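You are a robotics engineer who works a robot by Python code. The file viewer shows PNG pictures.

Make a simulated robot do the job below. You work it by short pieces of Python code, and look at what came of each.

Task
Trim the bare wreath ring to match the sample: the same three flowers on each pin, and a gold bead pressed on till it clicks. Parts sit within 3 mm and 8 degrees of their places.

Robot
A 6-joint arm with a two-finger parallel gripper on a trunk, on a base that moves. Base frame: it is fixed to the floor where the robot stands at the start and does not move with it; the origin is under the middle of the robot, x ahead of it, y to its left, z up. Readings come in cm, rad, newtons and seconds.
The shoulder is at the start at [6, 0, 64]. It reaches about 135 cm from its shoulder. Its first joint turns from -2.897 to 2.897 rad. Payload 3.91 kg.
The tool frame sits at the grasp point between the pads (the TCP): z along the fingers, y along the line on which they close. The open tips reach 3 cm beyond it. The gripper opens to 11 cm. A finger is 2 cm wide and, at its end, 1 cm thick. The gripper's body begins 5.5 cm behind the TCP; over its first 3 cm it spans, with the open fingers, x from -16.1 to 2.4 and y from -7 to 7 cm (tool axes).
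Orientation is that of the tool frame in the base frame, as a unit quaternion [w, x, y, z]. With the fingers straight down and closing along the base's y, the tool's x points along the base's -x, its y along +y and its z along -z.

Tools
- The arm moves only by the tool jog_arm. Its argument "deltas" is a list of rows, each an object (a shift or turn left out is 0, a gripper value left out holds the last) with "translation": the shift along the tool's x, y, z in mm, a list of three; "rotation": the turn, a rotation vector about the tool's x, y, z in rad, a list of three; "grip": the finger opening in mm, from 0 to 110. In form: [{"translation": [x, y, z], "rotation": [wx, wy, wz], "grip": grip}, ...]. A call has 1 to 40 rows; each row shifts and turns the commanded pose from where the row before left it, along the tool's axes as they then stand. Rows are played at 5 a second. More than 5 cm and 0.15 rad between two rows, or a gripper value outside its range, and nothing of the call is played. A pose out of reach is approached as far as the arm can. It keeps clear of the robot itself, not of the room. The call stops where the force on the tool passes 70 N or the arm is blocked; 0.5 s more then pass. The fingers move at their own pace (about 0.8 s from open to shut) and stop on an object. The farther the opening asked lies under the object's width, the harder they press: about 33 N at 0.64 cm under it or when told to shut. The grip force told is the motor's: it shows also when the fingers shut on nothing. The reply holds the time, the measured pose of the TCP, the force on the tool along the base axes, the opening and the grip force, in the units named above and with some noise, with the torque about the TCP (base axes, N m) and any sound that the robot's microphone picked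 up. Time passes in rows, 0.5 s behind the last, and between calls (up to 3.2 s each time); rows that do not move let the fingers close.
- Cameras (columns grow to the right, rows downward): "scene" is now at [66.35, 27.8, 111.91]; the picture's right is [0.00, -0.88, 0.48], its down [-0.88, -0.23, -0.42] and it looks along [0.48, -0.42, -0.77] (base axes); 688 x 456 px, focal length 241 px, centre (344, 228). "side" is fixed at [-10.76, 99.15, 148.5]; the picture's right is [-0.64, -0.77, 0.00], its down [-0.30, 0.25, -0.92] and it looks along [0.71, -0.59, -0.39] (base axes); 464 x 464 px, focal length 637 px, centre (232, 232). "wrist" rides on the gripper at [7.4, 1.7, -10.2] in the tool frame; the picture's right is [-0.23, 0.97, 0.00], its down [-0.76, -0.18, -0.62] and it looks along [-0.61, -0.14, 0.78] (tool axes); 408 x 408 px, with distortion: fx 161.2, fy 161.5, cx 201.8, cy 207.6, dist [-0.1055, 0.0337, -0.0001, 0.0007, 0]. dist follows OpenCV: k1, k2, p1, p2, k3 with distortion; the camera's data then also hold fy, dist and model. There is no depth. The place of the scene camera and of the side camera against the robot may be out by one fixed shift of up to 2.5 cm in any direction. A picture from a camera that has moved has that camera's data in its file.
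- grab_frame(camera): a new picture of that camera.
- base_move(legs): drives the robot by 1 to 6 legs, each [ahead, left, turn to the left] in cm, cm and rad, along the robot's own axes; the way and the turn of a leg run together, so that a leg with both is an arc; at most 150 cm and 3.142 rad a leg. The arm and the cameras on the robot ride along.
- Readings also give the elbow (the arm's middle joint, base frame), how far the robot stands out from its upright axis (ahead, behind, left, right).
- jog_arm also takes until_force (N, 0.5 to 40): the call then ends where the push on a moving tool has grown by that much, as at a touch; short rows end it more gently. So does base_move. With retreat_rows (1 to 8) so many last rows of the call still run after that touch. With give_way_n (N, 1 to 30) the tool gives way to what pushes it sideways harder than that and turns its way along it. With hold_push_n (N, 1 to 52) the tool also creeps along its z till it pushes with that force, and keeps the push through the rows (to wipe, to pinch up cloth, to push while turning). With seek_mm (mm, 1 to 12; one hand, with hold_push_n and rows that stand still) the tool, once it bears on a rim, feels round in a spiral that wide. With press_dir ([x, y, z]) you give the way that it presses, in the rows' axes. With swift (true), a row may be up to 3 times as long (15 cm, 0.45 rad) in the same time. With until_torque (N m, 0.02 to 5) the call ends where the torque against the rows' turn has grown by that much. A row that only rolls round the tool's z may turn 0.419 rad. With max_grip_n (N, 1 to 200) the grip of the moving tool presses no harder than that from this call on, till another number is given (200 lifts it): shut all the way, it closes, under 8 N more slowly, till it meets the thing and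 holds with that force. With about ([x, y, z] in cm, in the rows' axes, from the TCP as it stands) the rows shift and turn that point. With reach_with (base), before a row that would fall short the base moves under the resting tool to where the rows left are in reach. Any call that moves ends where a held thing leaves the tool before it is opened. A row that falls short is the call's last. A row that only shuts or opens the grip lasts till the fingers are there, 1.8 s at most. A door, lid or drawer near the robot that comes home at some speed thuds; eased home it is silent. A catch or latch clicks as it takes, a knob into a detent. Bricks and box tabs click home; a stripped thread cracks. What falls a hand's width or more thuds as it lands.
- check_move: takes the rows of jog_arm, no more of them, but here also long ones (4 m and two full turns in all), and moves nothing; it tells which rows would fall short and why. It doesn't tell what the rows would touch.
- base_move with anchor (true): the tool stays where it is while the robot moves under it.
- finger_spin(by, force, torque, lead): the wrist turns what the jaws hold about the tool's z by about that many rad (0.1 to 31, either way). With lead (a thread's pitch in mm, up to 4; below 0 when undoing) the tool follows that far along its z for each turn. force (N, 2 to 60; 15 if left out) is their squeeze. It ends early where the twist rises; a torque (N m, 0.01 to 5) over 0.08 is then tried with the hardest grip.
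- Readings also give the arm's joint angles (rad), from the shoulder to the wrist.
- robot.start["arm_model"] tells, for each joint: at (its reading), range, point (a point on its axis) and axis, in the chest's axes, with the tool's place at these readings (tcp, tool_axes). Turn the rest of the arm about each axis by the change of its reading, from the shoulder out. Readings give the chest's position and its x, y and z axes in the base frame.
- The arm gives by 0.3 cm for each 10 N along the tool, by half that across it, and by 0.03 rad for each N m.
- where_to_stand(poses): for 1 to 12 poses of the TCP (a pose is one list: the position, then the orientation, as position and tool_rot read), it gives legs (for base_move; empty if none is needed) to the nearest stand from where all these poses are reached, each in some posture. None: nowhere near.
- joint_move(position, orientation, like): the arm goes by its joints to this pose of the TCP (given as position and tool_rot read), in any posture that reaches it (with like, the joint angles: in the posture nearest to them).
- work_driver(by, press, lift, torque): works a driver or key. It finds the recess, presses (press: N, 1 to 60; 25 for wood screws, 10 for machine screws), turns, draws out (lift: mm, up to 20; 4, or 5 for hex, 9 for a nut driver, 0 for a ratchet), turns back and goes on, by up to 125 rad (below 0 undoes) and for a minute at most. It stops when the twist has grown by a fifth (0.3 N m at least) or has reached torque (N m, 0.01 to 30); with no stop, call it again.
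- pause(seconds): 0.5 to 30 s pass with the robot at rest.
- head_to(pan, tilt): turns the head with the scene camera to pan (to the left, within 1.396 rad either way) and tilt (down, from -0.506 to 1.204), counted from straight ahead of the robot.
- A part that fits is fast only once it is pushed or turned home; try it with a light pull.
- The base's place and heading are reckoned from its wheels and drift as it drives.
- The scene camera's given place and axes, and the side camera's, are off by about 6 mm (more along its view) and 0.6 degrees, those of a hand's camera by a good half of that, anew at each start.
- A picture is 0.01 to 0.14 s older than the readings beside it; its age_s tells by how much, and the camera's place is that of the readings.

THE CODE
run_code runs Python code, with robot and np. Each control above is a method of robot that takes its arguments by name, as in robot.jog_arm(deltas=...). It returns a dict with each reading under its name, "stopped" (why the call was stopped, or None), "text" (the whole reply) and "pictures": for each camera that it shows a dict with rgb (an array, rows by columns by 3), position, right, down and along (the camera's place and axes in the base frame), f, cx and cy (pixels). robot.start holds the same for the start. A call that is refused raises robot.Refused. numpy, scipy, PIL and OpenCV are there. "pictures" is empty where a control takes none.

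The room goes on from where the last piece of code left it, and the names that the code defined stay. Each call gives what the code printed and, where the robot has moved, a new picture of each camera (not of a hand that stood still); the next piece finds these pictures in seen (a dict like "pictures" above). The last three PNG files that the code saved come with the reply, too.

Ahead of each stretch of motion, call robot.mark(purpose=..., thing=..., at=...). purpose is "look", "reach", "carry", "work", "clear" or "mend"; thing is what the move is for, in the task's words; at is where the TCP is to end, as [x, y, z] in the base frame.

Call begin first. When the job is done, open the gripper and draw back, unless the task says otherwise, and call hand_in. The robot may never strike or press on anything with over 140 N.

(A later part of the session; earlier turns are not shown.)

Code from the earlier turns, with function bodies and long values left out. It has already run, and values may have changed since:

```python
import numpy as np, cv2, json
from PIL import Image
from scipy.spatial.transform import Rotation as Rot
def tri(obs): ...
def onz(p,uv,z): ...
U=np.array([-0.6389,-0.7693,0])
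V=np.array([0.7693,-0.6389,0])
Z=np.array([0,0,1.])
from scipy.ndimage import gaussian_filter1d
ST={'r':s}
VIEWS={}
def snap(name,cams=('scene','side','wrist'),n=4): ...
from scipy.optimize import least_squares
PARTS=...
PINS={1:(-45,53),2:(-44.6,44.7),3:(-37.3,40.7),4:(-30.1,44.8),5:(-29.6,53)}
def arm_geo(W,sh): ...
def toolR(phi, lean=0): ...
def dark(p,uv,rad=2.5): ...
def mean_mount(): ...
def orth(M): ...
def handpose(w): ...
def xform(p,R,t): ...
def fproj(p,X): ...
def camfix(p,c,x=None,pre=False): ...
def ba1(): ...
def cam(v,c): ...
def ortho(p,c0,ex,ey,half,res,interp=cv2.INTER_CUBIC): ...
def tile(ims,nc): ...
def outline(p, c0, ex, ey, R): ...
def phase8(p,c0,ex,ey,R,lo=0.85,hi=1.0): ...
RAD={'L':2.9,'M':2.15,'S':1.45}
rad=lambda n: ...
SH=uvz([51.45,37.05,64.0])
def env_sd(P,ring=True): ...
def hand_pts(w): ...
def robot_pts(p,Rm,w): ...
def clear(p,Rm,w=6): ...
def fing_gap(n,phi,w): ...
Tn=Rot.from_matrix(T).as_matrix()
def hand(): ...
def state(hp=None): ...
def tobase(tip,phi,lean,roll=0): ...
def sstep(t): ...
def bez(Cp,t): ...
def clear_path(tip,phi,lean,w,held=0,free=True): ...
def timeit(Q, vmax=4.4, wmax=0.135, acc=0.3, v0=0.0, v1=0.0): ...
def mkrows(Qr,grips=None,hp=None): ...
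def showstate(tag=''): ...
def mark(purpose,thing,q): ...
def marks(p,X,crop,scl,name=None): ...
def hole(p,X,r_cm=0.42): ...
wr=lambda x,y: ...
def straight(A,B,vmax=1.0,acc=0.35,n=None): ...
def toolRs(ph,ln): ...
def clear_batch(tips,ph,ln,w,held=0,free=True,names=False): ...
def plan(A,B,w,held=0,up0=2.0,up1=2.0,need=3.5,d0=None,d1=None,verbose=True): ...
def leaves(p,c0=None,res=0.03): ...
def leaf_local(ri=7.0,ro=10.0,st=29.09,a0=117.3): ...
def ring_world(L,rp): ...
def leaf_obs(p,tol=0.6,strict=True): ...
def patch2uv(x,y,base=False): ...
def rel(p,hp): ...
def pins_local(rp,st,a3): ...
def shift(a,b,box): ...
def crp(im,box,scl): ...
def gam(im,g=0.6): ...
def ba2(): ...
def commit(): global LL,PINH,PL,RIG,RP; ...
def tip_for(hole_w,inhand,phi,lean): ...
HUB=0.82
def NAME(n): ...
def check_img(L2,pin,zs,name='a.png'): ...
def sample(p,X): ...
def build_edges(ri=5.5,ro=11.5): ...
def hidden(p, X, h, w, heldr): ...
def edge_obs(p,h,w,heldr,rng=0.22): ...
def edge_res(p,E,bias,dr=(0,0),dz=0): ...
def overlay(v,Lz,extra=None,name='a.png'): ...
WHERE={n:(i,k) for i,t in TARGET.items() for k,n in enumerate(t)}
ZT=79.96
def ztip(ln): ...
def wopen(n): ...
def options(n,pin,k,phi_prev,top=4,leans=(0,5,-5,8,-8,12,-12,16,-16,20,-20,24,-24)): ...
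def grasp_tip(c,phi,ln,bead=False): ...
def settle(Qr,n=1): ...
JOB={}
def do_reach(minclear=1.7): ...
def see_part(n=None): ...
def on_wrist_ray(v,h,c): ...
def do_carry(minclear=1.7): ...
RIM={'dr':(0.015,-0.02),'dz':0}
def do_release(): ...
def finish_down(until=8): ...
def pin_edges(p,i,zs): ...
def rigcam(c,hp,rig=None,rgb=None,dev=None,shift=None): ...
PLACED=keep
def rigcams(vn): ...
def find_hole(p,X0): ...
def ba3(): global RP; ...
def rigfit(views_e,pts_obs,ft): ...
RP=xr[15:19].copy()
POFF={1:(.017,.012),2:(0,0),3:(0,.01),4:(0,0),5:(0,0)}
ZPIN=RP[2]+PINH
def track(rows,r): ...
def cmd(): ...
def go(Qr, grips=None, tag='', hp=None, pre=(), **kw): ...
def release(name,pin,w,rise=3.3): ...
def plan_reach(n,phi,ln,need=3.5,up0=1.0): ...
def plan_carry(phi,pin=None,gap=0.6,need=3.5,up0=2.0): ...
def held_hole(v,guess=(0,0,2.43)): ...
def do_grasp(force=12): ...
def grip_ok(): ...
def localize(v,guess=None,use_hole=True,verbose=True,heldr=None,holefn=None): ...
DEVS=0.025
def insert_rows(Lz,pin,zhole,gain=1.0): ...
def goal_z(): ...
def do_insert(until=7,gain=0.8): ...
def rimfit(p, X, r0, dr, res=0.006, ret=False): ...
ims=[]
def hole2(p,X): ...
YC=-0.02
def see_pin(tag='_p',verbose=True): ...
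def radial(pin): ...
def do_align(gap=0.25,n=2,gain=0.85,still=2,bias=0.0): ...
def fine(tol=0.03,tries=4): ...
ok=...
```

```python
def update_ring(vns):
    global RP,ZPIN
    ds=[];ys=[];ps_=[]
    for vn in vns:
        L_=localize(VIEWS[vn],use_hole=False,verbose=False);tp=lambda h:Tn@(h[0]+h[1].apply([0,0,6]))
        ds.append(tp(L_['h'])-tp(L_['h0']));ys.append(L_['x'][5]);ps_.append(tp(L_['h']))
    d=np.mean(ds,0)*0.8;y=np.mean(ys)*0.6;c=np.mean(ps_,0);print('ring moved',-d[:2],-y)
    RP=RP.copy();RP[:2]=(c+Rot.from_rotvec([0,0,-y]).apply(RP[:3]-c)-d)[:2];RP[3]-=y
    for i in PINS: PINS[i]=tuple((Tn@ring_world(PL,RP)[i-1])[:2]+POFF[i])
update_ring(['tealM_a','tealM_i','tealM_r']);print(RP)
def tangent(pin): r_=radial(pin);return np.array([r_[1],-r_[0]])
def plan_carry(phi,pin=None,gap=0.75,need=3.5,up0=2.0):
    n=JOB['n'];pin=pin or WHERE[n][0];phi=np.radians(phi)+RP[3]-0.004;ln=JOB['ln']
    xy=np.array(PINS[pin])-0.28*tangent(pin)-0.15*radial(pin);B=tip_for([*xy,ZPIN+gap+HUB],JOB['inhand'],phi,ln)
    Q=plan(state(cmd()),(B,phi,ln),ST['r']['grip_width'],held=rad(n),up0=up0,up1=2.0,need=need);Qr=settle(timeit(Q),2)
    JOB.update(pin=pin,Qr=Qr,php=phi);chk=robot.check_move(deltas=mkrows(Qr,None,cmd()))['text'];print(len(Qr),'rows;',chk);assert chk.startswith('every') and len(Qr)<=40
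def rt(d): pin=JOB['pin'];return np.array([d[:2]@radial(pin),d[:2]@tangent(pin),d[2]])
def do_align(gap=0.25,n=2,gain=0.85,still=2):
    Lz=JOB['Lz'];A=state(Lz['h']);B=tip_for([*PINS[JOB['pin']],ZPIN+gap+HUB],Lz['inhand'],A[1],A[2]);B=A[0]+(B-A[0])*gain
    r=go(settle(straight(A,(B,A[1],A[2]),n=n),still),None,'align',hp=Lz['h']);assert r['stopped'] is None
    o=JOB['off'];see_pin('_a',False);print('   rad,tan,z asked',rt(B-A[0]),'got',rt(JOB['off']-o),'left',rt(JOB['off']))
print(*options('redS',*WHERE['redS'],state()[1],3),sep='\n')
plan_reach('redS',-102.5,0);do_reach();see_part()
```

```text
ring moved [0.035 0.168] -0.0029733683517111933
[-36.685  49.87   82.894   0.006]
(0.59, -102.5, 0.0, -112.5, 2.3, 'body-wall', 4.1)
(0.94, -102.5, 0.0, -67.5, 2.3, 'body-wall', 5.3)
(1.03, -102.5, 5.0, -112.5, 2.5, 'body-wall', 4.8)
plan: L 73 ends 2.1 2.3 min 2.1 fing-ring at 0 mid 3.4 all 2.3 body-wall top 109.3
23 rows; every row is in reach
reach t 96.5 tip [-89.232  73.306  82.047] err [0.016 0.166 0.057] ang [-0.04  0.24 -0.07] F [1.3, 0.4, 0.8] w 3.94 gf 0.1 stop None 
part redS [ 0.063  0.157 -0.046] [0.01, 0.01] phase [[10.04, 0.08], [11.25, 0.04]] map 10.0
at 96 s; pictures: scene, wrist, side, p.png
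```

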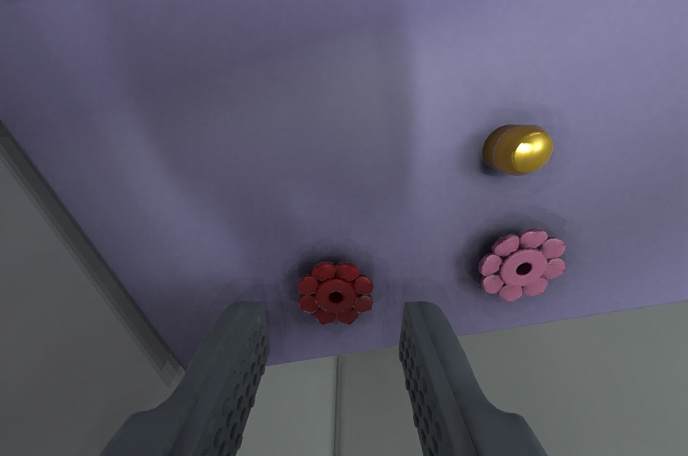

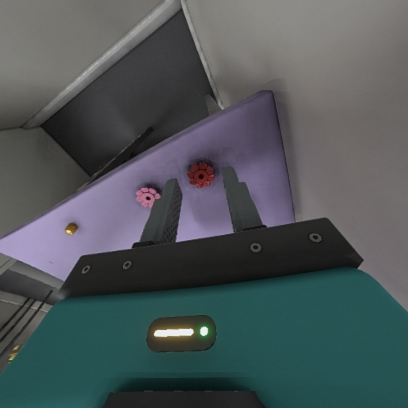

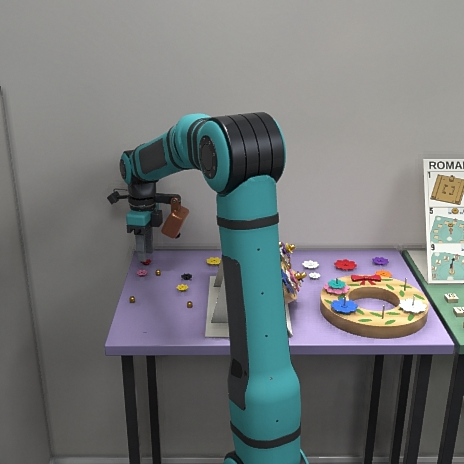

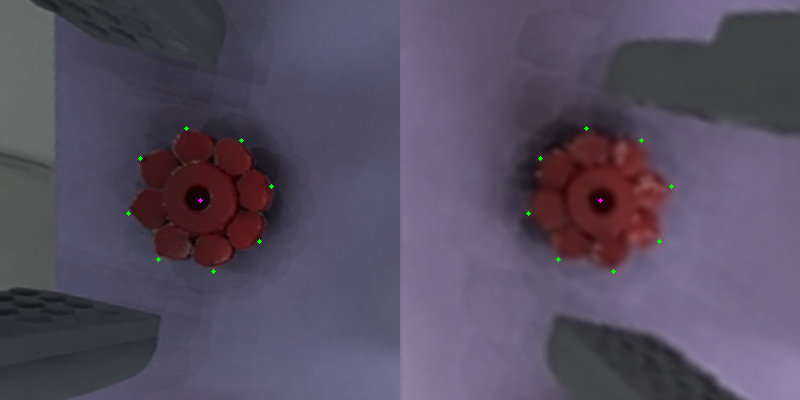

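```python
RAD['S']=1.4
def ztip(ln): return ZT+max(0.38,0.22+abs(np.sin(ln)))
def fine(tol=0.035,tries=4):
    for k in range(tries):
        if np.linalg.norm(JOB['off'][:2])<tol and JOB['off'][2]<0.36: return True
        do_align(gap=0.17,n=1,gain=0.85,still=3)
    return np.linalg.norm(JOB['off'][:2])<tol*1.3
do_grasp();grip_ok();plan_carry(-112.5);do_carry();see_pin();do_align(gap=0.27,gain=0.85)
```

```text
grasp t 99.1 tip [-89.128  73.237  80.353] err [ 0.059 -0.061  0.059] ang [ 0.24 -0.21 -0.07] F [-0.2, 0.2, 0.8] w 2.52 gf 9.2 stop None {'mean force': [0.07, -0.04, 0.3]}
held [-0.03  -0.004  2.539] [0.02, 0.02] expected [ 0.   -0.02  2.55]
plan: L 74 ends 2.2 4.9 min 2.2 body-wall at 0 mid 3.4 all 2.2 body-wall top 109.7
24 rows; every row is in reach
carry t 104.0 tip [-44.589  53.589  86.793] err [ 0.086  0.01  -0.174] ang [ 0.26  0.21 -0.02] F [0.0, 0.3, 0.7] w 2.52 gf 9.7 stop None {'mean force': [-0.15, -0.1, -0.26]}
loc: d [-0.051 -0.005  0.015] mrad [ 2.4 -0.7  1.6] dev [-0.007 -0.027 -0.005] in hand [-0.031 -0.025  2.534] fit [(145, 0.41), (80, 0.56), array([-0.2,  0. ]), array([ 0.9, -0.1])]
hole-pin [-0.293 -0.04   0.595]
align t 104.9 tip [-44.46   53.525  86.592] err [-0.063 -0.09   0.06 ] ang [-0.09 -0.08  0.03] F [0.5, -0.2, 0.0] w 2.52 gf 9.9 stop None {'mean force': [-0.44, -0.17, 0.31]}
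hole-pin [-0.156 -0.003  0.336]
   rad,tan,z asked [ 0.134  0.213 -0.276] got [ 0.09   0.109 -0.259] left [-0.067 -0.141  0.336]
at 105 s; pictures: scene, wrist, side, g.png, a.png
```

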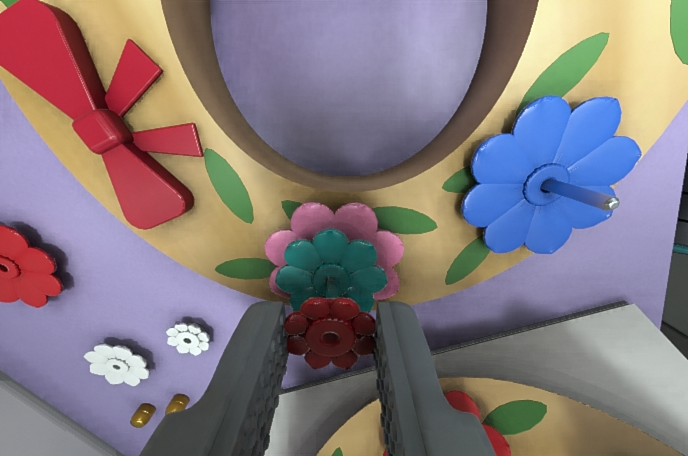

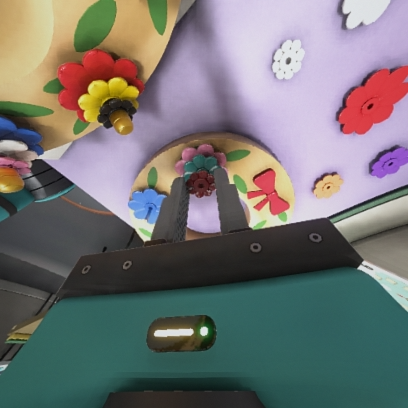

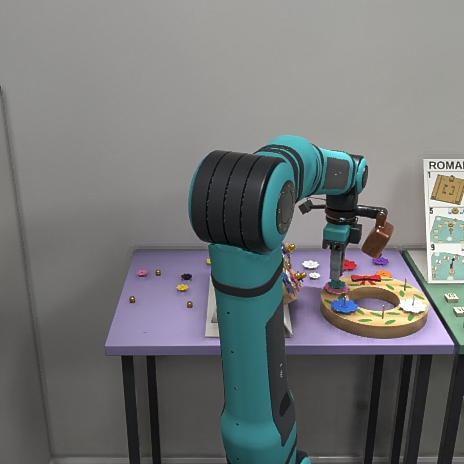

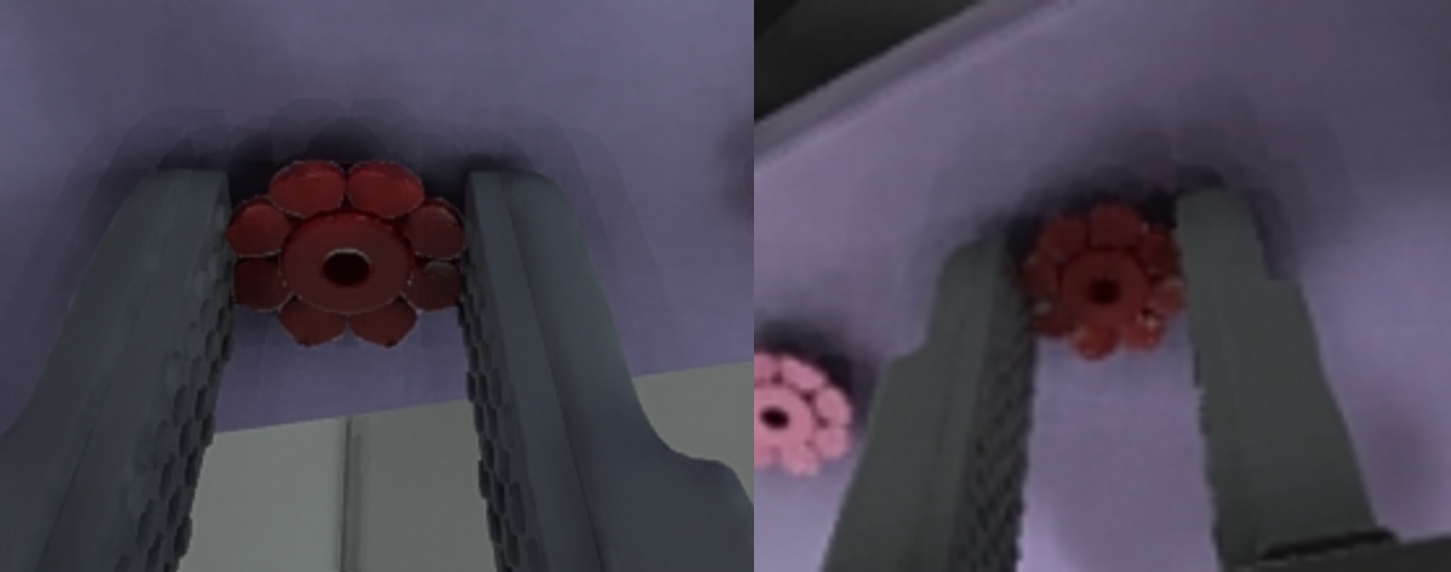

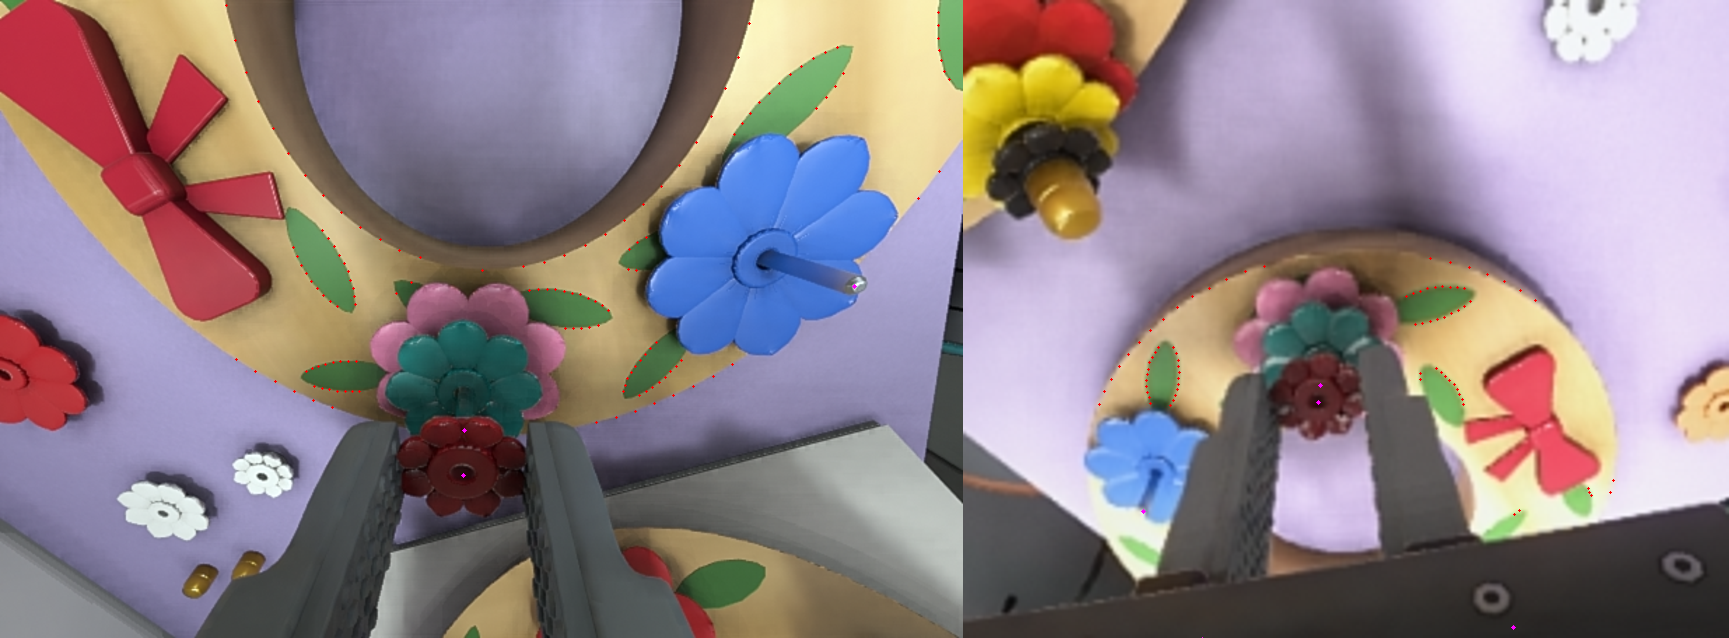

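```python
def do_align(gap=0.25,n=2,gain=1.0,still=2,ff=(0,0)):
    Lz=JOB['Lz'];A=state(Lz['h']);B=tip_for([*PINS[JOB['pin']],ZPIN+gap+HUB],Lz['inhand'],A[1],A[2]);B=A[0]+(B-A[0])*gain
    B[:2]+=ff[0]*radial(JOB['pin'])+ff[1]*tangent(JOB['pin'])
    r=go(settle(straight(A,(B,A[1],A[2]),n=n),still),None,'align',hp=Lz['h']);assert r['stopped'] is None
    o=JOB['off'];see_pin('_a',False);print('   rad,tan,z asked',rt(B-A[0]),'got',rt(JOB['off']-o),'left',rt(JOB['off']))
def fine(tol=0.035,tries=4):
    for k in range(tries):
        if np.linalg.norm(JOB['off'][:2])<tol and JOB['off'][2]<0.36: return True
        e=rt(JOB['off']);do_align(gap=min(0.18,JOB['off'][2]),n=1,gain=0.95 if (e[:2]<0.02).all() else 0.7,still=3)
    return np.linalg.norm(JOB['off'][:2])<tol*1.3
def place():
    ok=fine()
    if ok: ok=do_insert();print(ok)
    if ok: do_release()
    return ok
place()
```

```text
align t 105.8 tip [-44.351  53.535  86.438] err [ 0.018 -0.086  0.033] ang [-0.19 -0.13 -0.  ] F [-0.6, -0.7, 0.2] w 2.52 gf 9.7 stop None {'mean force': [0.47, 0.22, -0.15]}
hole-pin [ 0.005 -0.088  0.219]
   rad,tan,z asked [ 0.064  0.134 -0.148] got [-0.011  0.182 -0.116] left [-0.078  0.041  0.219]
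align t 106.7 tip [-44.369  53.667  86.521] err [-0.007  0.071  0.119] ang [-0.09 -0.11 -0.11] F [-0.1, 0.7, -0.3] w 2.52 gf 9.6 stop None {'mean force': [-0.12, 0.05, 0.12]}
hole-pin [ 0.078 -0.027  0.216]
   rad,tan,z asked [ 0.055 -0.029 -0.027] got [ 0.086  0.041 -0.003] left [0.008 0.082 0.216]
align t 107.6 tip [-44.319  53.639  86.32 ] err [ 0.024  0.024 -0.09 ] ang [-0.15 -0.14 -0.03] F [0.2, 0.3, 0.2] w 2.52 gf 9.7 stop None {'mean force': [0.3, 0.11, 0.15]}
hole-pin [ 0.021 -0.021  0.117]
   rad,tan,z asked [-0.005 -0.057 -0.025] got [-0.018 -0.054 -0.098] left [-0.01   0.028  0.117]
insert t 109.6 tip [-44.356  53.573  85.015] err [ 0.002 -0.047  0.056] ang [-0.15 -0.15 -0.09] F [-0.5, 0.4, 1.7] w 2.52 gf 10.0 stop None 
loc: d [-0.006  0.049 -0.035] mrad [ 1.9 -2.2  2.1] dev [-0.009 -0.018 -0.014] in hand [-0.04  -0.02   2.535] fit [(126, 0.36), (68, 0.69)]
hole-goal [-0.007  0.002  0.021]
True
release t 111.0 tip [-44.465  53.468  86.527] err [-0.101 -0.153 -0.147] ang [ 0.18 -0.01 -0.02] F [0.6, 0.2, -0.3] w 4.03 gf 0.1 stop None 
loc: d [0.083 0.029 0.041] mrad [ 2.7 -1.6  0.7] dev [ 0.001 -0.012 -0.006] in hand [ 0.   -0.02  2.5 ] fit [(142, 0.46), (71, 0.65)]
phase [[0.43, 0.11], [1.03, 0.07]]
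at 111 s; pictures: scene, wrist, side, g.png, a.png
```

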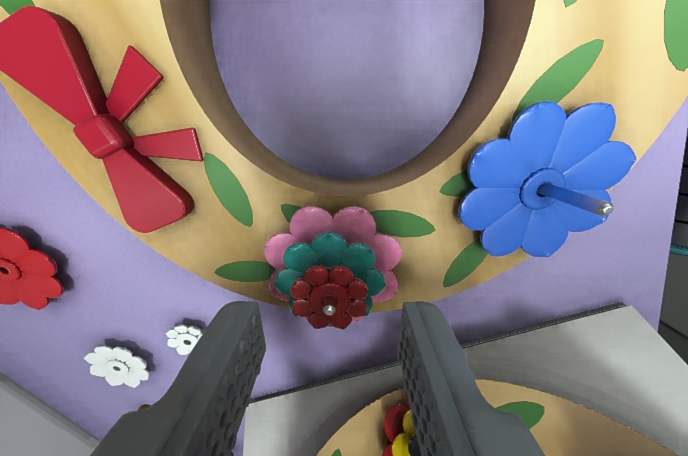

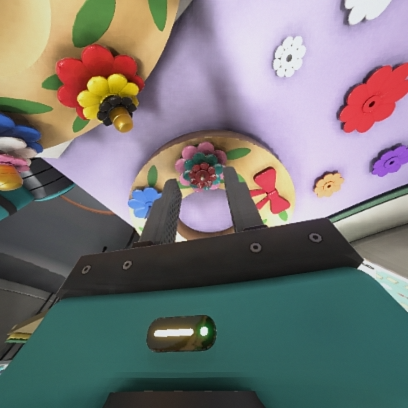

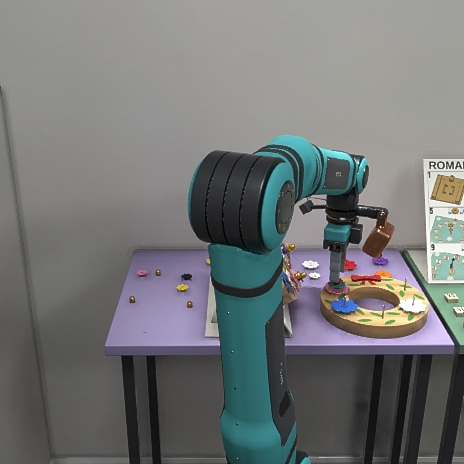

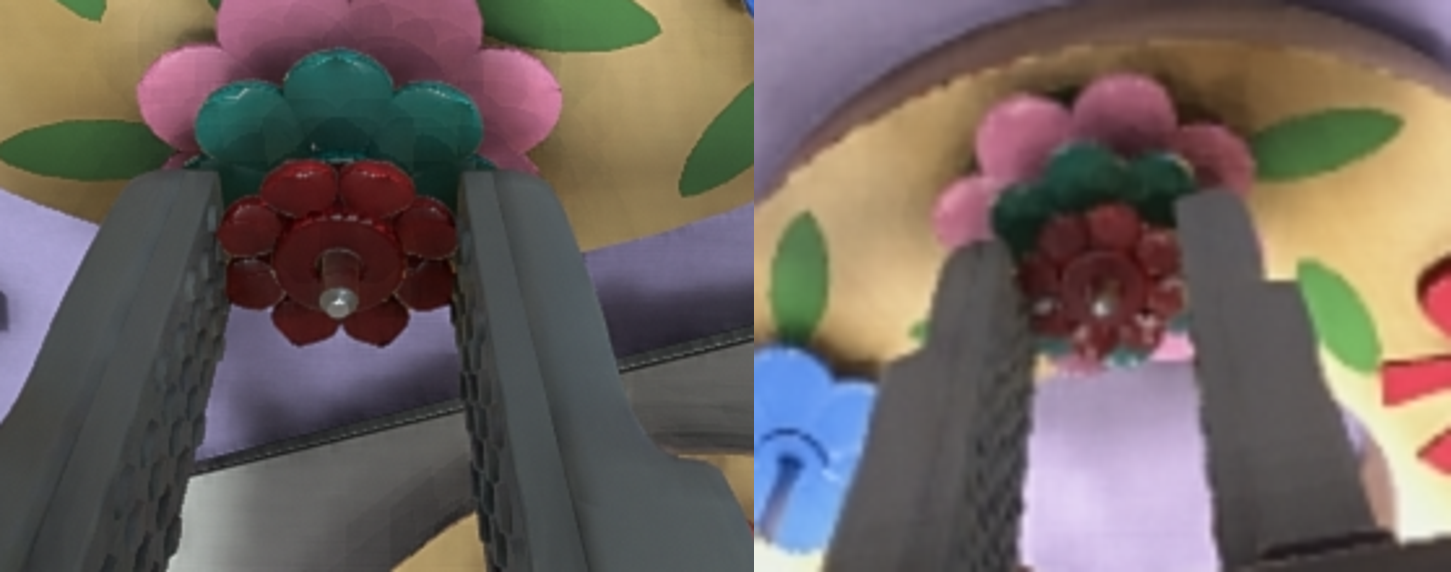

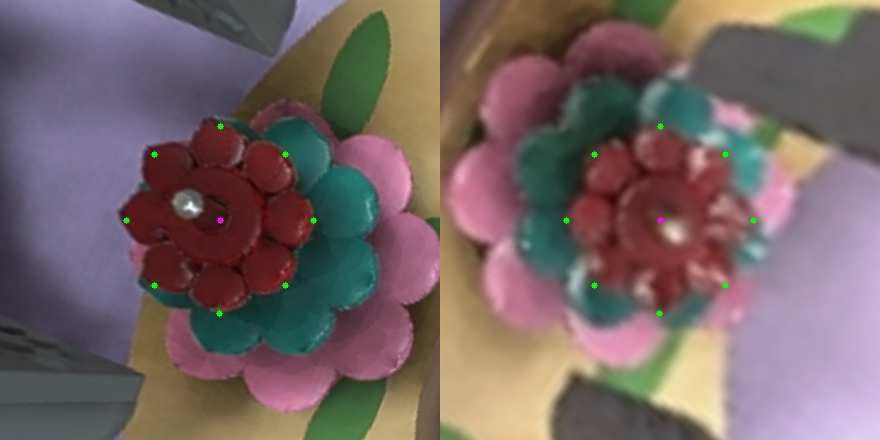

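```python
def insert_rows(Lz,pin,zhole,gain=1.0):
    A=state(Lz['h']);B=tip_for([*PINS[pin],zhole],Lz['inhand'],A[1],A[2]);D=A[0][2]-B[2]
    e=B[:2]-A[0][:2];e=e*gain*(np.linalg.norm(e)>0.02);B[:2]=A[0][:2]+e
    gap=Lz['hole'][2]-HUB-ZPIN;dz=[max(0.05,gap-0.12)]
    while dz[-1]<D-1e-6:
        st=0.16 if dz[-1]<gap+0.2 else min(0.48,max(0.15,(D-dz[-1])*0.55));dz.append(min(D,dz[-1]+st))
    return np.array([[B[0],B[1],A[0][2]-d,A[1],A[2]] for d in dz]+[[B[0],B[1],B[2],A[1],A[2]]])
def fine(tol=0.045,tries=4):
    for k in range(tries):
        if np.linalg.norm(JOB['off'][:2])<tol and JOB['off'][2]<0.36: return True
        do_align(gap=min(0.2,max(0.15,JOB['off'][2])),n=1,gain=0.8,still=2)
    return np.linalg.norm(JOB['off'][:2])<tol*1.2
print(*options('redL',*WHERE['redL'],state()[1],3),sep='\n')
plan_reach('redL',-79.5,0);do_reach();see_part()
```

```text
(0.62, -79.5, 0.0, -67.5, 4.1, 'body-wall', 3.8)
(0.92, -79.5, 0.0, -112.5, 4.1, 'body-wall', 4.9)
(0.99, -124.5, 5.0, -112.5, 2.6, 'wcam-wall', 4.6)
plan: L 24 ends 2.2 4.0 min 2.2 fing-ring at 0 mid 8.9 all 4.0 body-wall top 91.5
13 rows; every row is in reach
reach t 113.8 tip [-39.265  71.438  82.297] err [0.001 0.011 0.257] ang [-0.4 -0.   0.2] F [-0.9, -1.0, -0.7] w 6.61 gf 0.2 stop None {'mean force': [0.24, -0.26, -0.13]}
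part redL [0.049 0.022 0.058] [0.01, 0.01] phase [[32.88, 0.12], [33.1, 0.12]] map 33.0
at 114 s; pictures: scene, wrist, side, p.png
```

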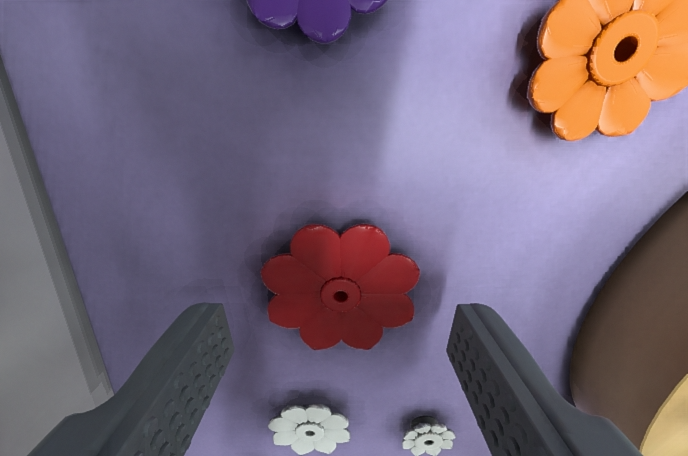

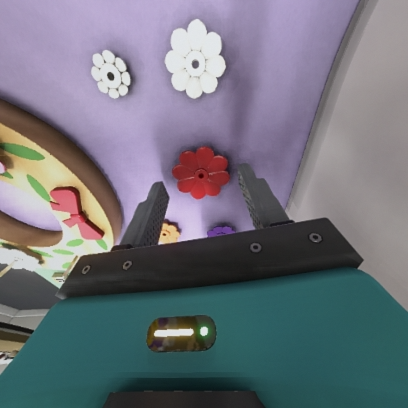

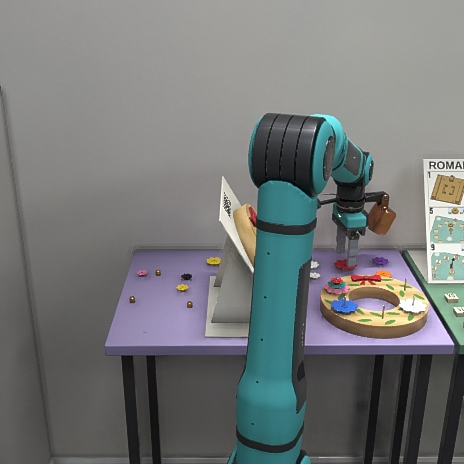

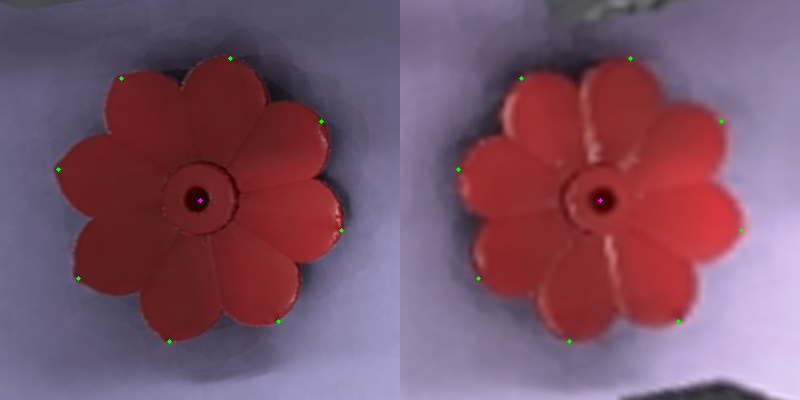

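```python
def plan_carry(phi,pin=None,gap=0.7,need=3.5,up0=2.0):
    n=JOB['n'];pin=pin or WHERE[n][0];phi=np.radians(phi)+RP[3]-0.004;ln=JOB['ln']
    xy=np.array(PINS[pin])-0.1*tangent(pin)-0.05*radial(pin);B=tip_for([*xy,ZPIN+gap+HUB],JOB['inhand'],phi,ln)
    Q=plan(state(cmd()),(B,phi,ln),ST['r']['grip_width'],held=rad(n),up0=up0,up1=2.0,need=need);Qr=settle(timeit(Q),2)
    JOB.update(pin=pin,Qr=Qr,php=phi);chk=robot.check_move(deltas=mkrows(Qr,None,cmd()))['text'];print(len(Qr),'rows;',chk);assert chk.startswith('every') and len(Qr)<=40
def to_pin(phi,**kw):
    do_grasp();grip_ok();plan_carry(phi,**kw);do_carry();see_pin();do_align(gap=0.22,ff=(0.035,0.07))
to_pin(-67.5)
```

```text
grasp t 116.6 tip [-39.154  71.447  80.125] err [ 0.063 -0.001 -0.273] ang [0.24 0.07 0.11] F [0.1, 0.7, 1.6] w 5.31 gf 9.9 stop None {'mean force': [0.08, 0.13, 0.38]}
held [-0.081 -0.02   2.364] [0.0, 0.0] expected [-0.   -0.02  2.55]
plan: L 37 ends 3.0 5.3 min 3.0 fing-table at 0 mid 7.8 all 4.0 body-wall top 93.9
16 rows; every row is in reach
carry t 119.9 tip [-37.058  41.357  86.694] err [-0.204 -0.032 -0.048] ang [-0.32  0.17  0.22] F [0.2, -0.6, 0.4] w 5.31 gf 9.5 stop None {'mean force': [0.16, 0.36, 0.07]}
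loc: d [0.163 0.041 0.015] mrad [0.9 0.5 2.7] dev [ 0.006 -0.026  0.011] in hand [-0.072 -0.025  2.366] fit [(153, 0.45), (121, 0.46), array([-0.5,  0. ]), array([ 0.3, -0.1])]
hole-pin [-0.154  0.034  0.665]
align t 120.8 tip [-36.892  41.335  86.259] err [-0.224 -0.005 -0.006] ang [-0.16 -0.    0.2 ] F [1.0, -0.8, -0.7] w 5.31 gf 9.8 stop None {'mean force': [-0.11, 0.05, -0.59]}
hole-pin [0.002 0.043 0.225]
   rad,tan,z asked [ 0.119  0.202 -0.444] got [ 0.115  0.106 -0.439] left [ 0.032 -0.028  0.225]
at 121 s; pictures: scene, wrist, side, g.png, a.png
```

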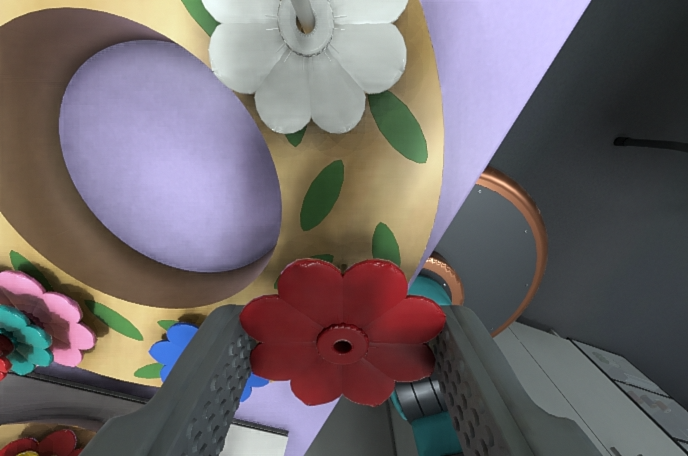

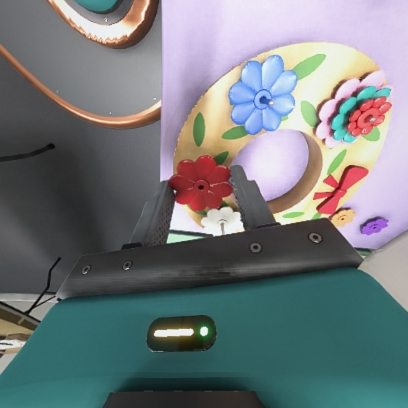

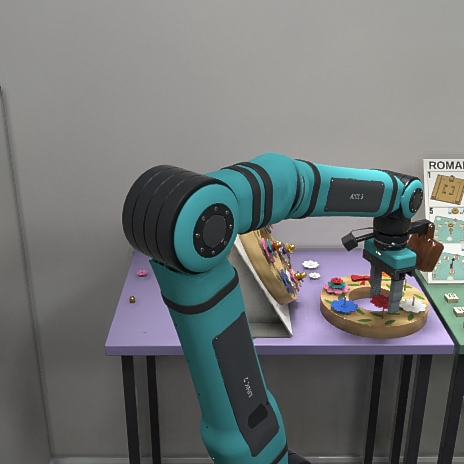

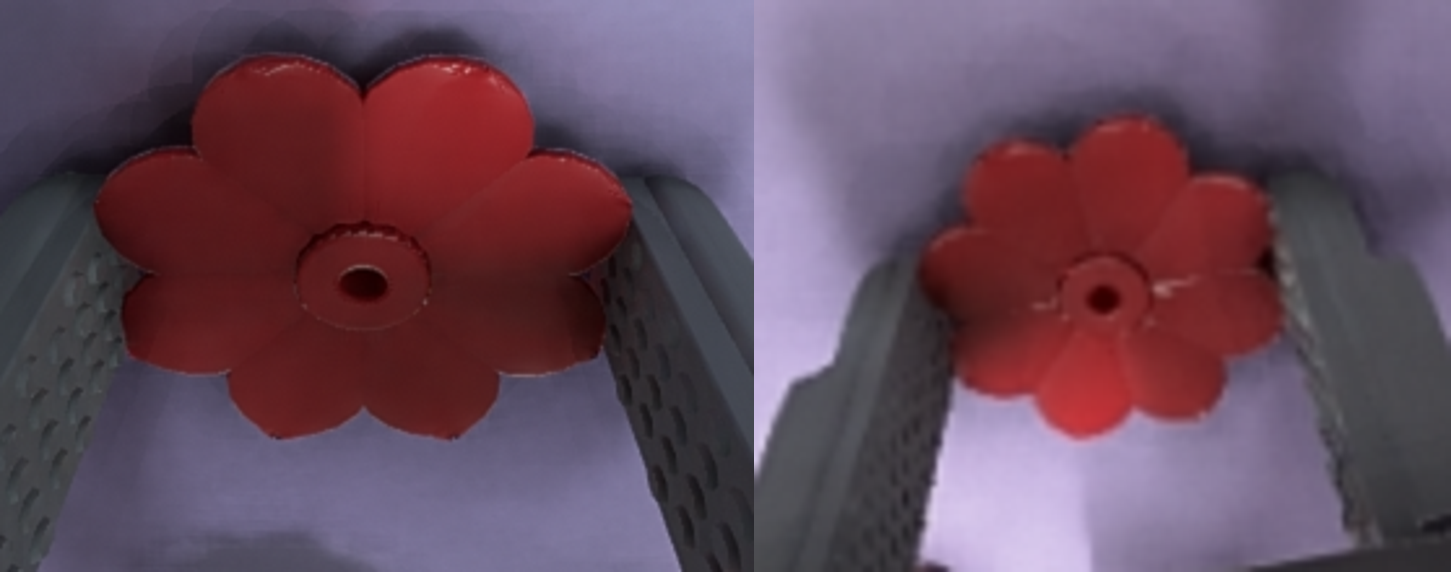

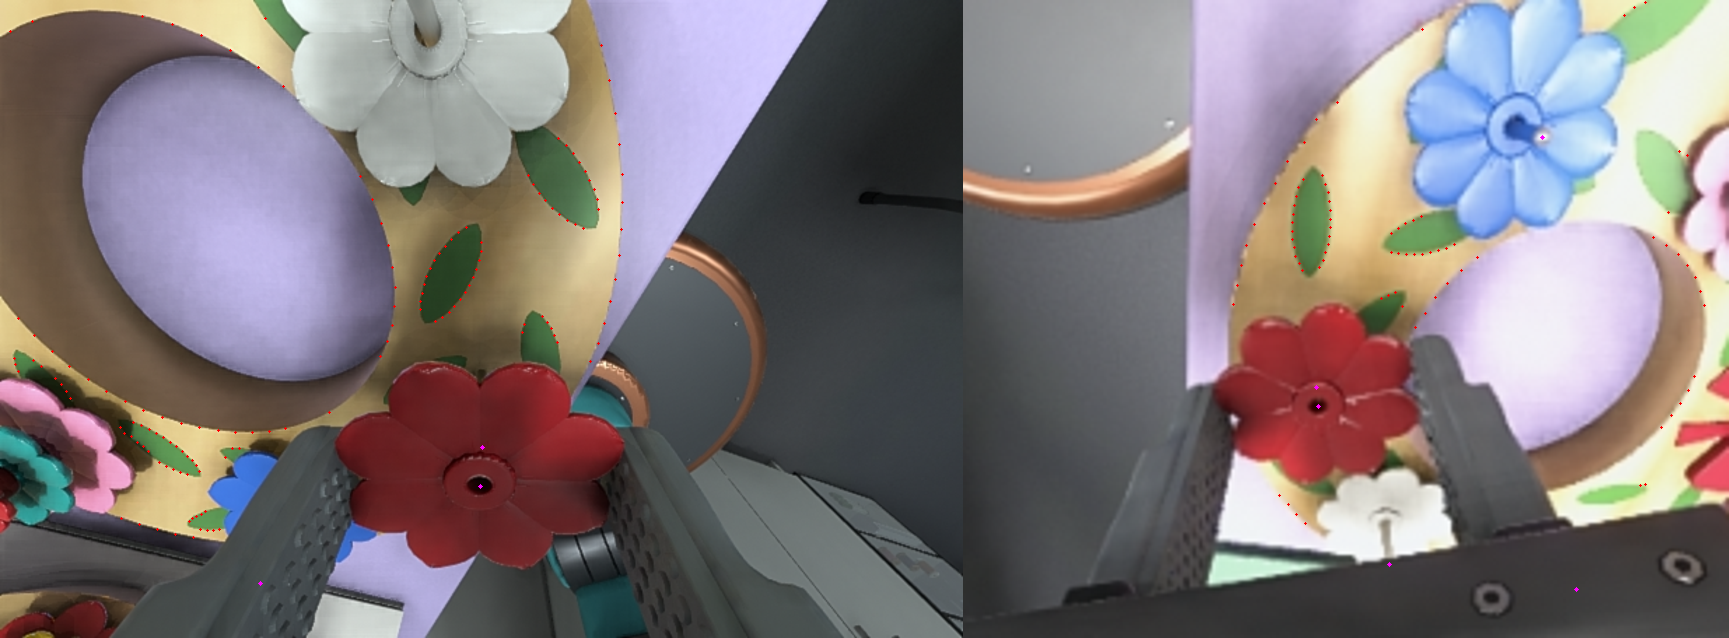

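```python
ok=place()
if ok:
    n='blackL'
    for ph in(-86.9,93.1):
        for ln in(0,8,12,16,20,24):
            l=np.radians(ln if ph<0 else -ln);g=grasp_tip(PARTS[n],np.radians(ph),l)
            for w in(wopen(n),6.3):
                tips=g+np.outer([0,1,2,4,6],Z);c,nm=clear_batch(tips,[np.radians(ph)]*5,[l]*5,w,free=False,names=True);print(ph,ln,round(w,1),c.round(1),nm[0],nm[2])
```

```text
insert t 123.4 tip [-36.837  41.431  83.359] err [-0.093  0.06   0.211] ang [-0.15 -0.08  0.23] F [1.3, -0.6, -0.2] w 5.31 gf 10.0 stop None 
loc: d [ 0.104 -0.074 -0.145] mrad [2.8 0.9 0.8] dev [ 0.009 -0.018  0.006] in hand [-0.073 -0.02   2.364] fit [(101, 0.84), (132, 0.51)]
hole-goal [ 0.004 -0.005  0.066]
True
release t 125.1 tip [-36.756  41.279  86.431] err [ 0.058 -0.084 -0.113] ang [-0.28  0.13 -0.2 ] F [1.4, -0.1, -0.3] w 6.72 gf 0.1 stop None 
loc: d [ 0.07  -0.008 -0.113] mrad [1.1 0.7 1.7] dev [ 0.004 -0.027  0.011] in hand [ 0.   -0.02  2.5 ] fit [(162, 0.55), (164, 0.55)]
phase [[44.86, 0.13], [44.98, 0.09]]
-86.9 0 6.7 [1.1 1.1 1.1 1.2 1.8] body-board body-board
-86.9 0 6.3 [1.1 1.1 1.1 1.2 1.8] body-board body-board
-86.9 8 6.7 [1.1 1.1 1.3 2.  2.1] body-board body-board
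-86.9 8 6.3 [1.1 1.1 1.3 2.  2.3] body-board body-board
-86.9 12 6.7 [1.2 1.3 1.6 2.1 2.2] body-board body-board
-86.9 12 6.3 [1.2 1.3 1.6 2.3 2.4] body-board body-board
-86.9 16 6.7 [1.4 1.7 2.1 2.1 2.3] body-board body-board
-86.9 16 6.3 [1.4 1.7 2.1 2.3 2.4] body-board body-board
-86.9 20 6.7 [1.7 2.  2.2 2.1 2.3] body-board fing-board
-86.9 20 6.3 [1.7 2.  2.4 2.3 2.4] body-board fing-board
-86.9 24 6.7 [2.  2.2 2.2 2.1 2.3] body-board fing-board
-86.9 24 6.3 [2.  2.3 2.3 2.3 2.3] body-board body-wall
93.1 0 6.7 [1.  1.  1.  1.1 1.8] body-board body-board
93.1 0 6.3 [1.  1.  1.  1.1 1.8] body-board body-board
93.1 8 6.7 [1.1 1.1 1.2 1.9 2.1] body-board body-board
93.1 8 6.3 [1.1 1.1 1.2 1.9 2.3] body-board body-board
93.1 12 6.7 [1.1 1.3 1.6 2.1 2.1] body-board body-board
93.1 12 6.3 [1.1 1.3 1.6 2.3 2.3] body-board body-board
93.1 16 6.7 [1.4 1.7 2.1 2.1 2.2] body-board body-board
93.1 16 6.3 [1.4 1.7 2.1 2.3 2.4] body-board body-board
93.1 20 6.7 [1.6 2.  2.1 2.1 2.2] body-board fing-board
93.1 20 6.3 [1.6 2.  2.3 2.3 2.4] body-board fing-board
93.1 24 6.7 [1.9 2.1 2.1 2.1 2.3] body-board fing-board
93.1 24 6.3 [1.9 2.3 2.3 2.3 2.4] body-board fing-board
at 125 s; pictures: scene, wrist, side, g.png, a.png
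```

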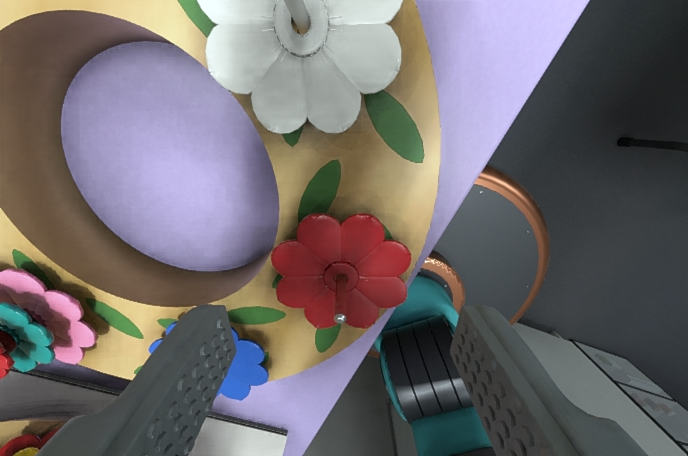

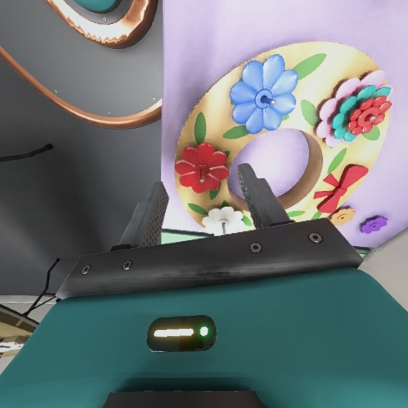

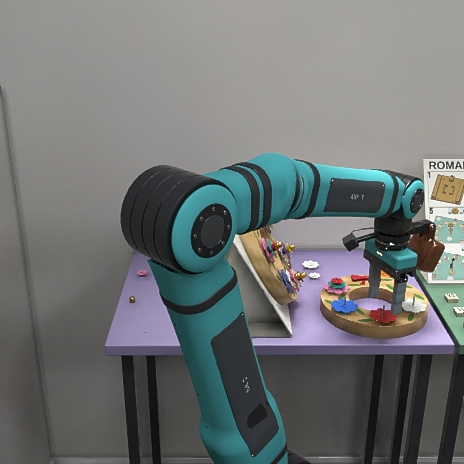

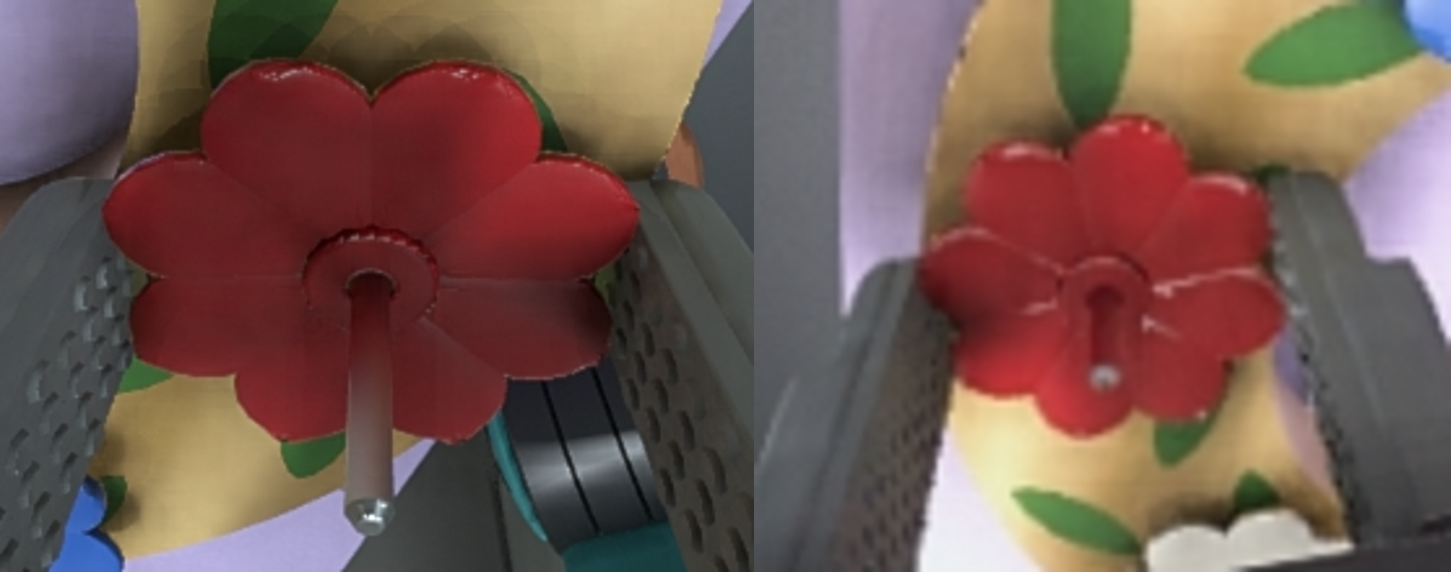

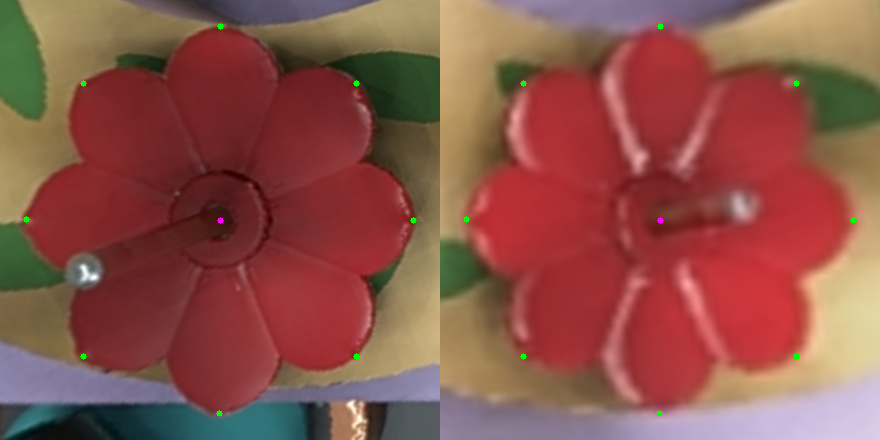

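```python
def show_path():
    Qr=JOB['Qr'];c,nm=clear_batch(Qr[:,:3],Qr[:,3],Qr[:,4],max(JOB['w'],ST['r']['grip_width']),free=False,names=True)
    for q,a,b in zip(Qr,c,nm): print(q[:3].round(1),np.degrees(q[3:]).round(),round(a,1),b)
plan_reach('blackL',-86.9,13);show_path()
```

```text
plan: L 48 ends 2.0 2.1 min 2.0 fing-ring at 0 mid 3.2 all 1.6 body-board top 95.7
18 rows; every row is in reach
[-36.8  41.3  87.2] [-68.   0.] 7.8 head-ring
[-37.   41.8  89.1] [-68.   0.] 9.6 head-ring
[-38.   43.6  91.5] [-68.   0.] 11.5 wcam-sflow
[-39.6  46.7  93.6] [-69.   1.] 11.3 fing-sflow
[-41.4  50.3  94.9] [-71.   2.] 10.5 fing-sflow
[-43.4  54.   95.6] [-73.   4.] 9.2 fing-sflow
[-45.5  57.6  95.7] [-76.   6.] 7.6 fing-sflow
[-47.8  61.2  95.3] [-78.   7.] 6.9 fing-sflow
[-50.1  64.7  94.5] [-81.   9.] 4.5 fing-sflow
[-52.6  67.8  93.1] [-83.  10.] 3.3 fing-sflow
[-55.1  70.6  91.2] [-85.  12.] 3.2 fing-sring
[-57.5  72.4  88.7] [-86.  12.] 2.6 fing-board
[-59.1  73.1  86.1] [-87.  13.] 2.4 fing-board
[-59.8  73.1  84. ] [-87.  13.] 2.1 fing-board
[-59.8  73.1  82.6] [-87.  13.] 1.9 body-board
[-59.8  73.1  82.1] [-87.  13.] 1.6 body-board
[-59.8  73.1  82.1] [-87.  13.] 1.6 body-board
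[-59.8  73.1  82.1] [-87.  13.] 1.6 body-board
at 125 s; pictures: scene, wrist, side
```

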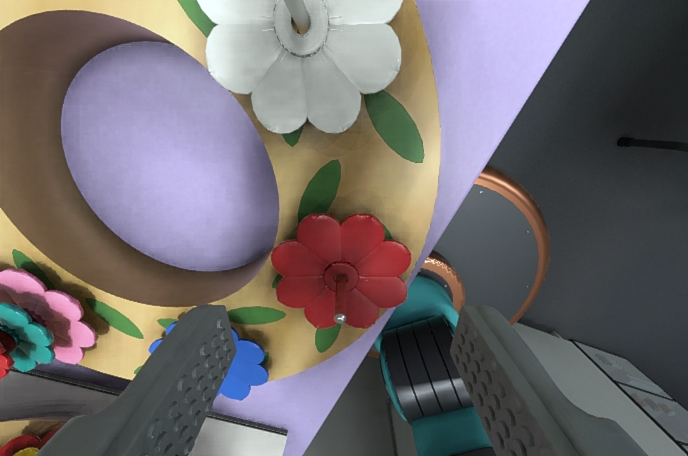

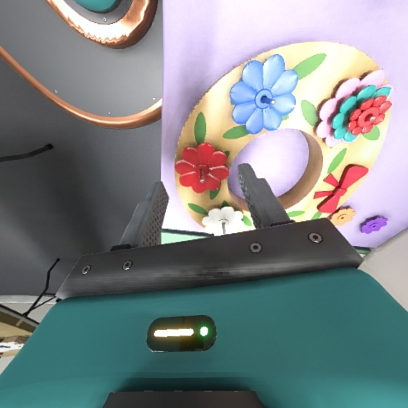

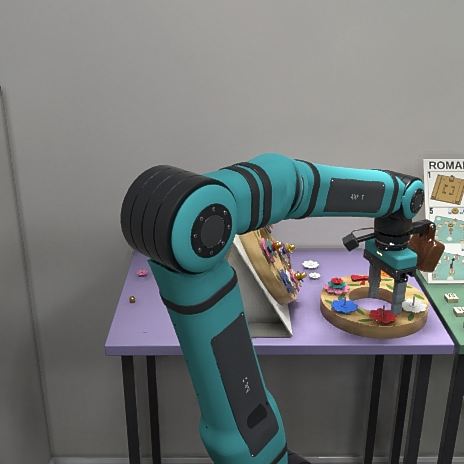

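```python
def retime(vmax=3.3,acc=0.3):
    Qr=JOB['Qr'];A=state(cmd());Q=np.vstack([np.r_[A[0],Qr[0,3],A[2]],Qr]);keep=np.r_[True,np.linalg.norm(np.diff(Q,axis=0),axis=1)>1e-6];Q=Q[keep]
    from scipy.interpolate import PchipInterpolator
    s_=np.r_[0,np.cumsum(np.linalg.norm(np.diff(Q[:,:3],axis=0),axis=1))];Q=PchipInterpolator(s_,Q)(np.linspace(0,s_[-1],200))
    JOB['Qr']=settle(timeit(Q,vmax=vmax,acc=acc),2);print(len(JOB['Qr']),'rows')
retime();do_reach(1.5);see_part()
```

```text
22 rows
reach t 129.6 tip [-59.746  73.248  82.138] err [0.1   0.18  0.033] ang [ 0.33 -0.17  0.14] F [0.4, 0.6, 0.0] w 6.72 gf 0.0 stop None {'mean force': [-0.04, 0.41, 0.39]}
part blackL [0.127 0.18  0.041] [0.01, 0.01] phase [[24.93, 0.13], [25.53, 0.09]] map 25.6
at 130 s; pictures: scene, wrist, side, p.png
```

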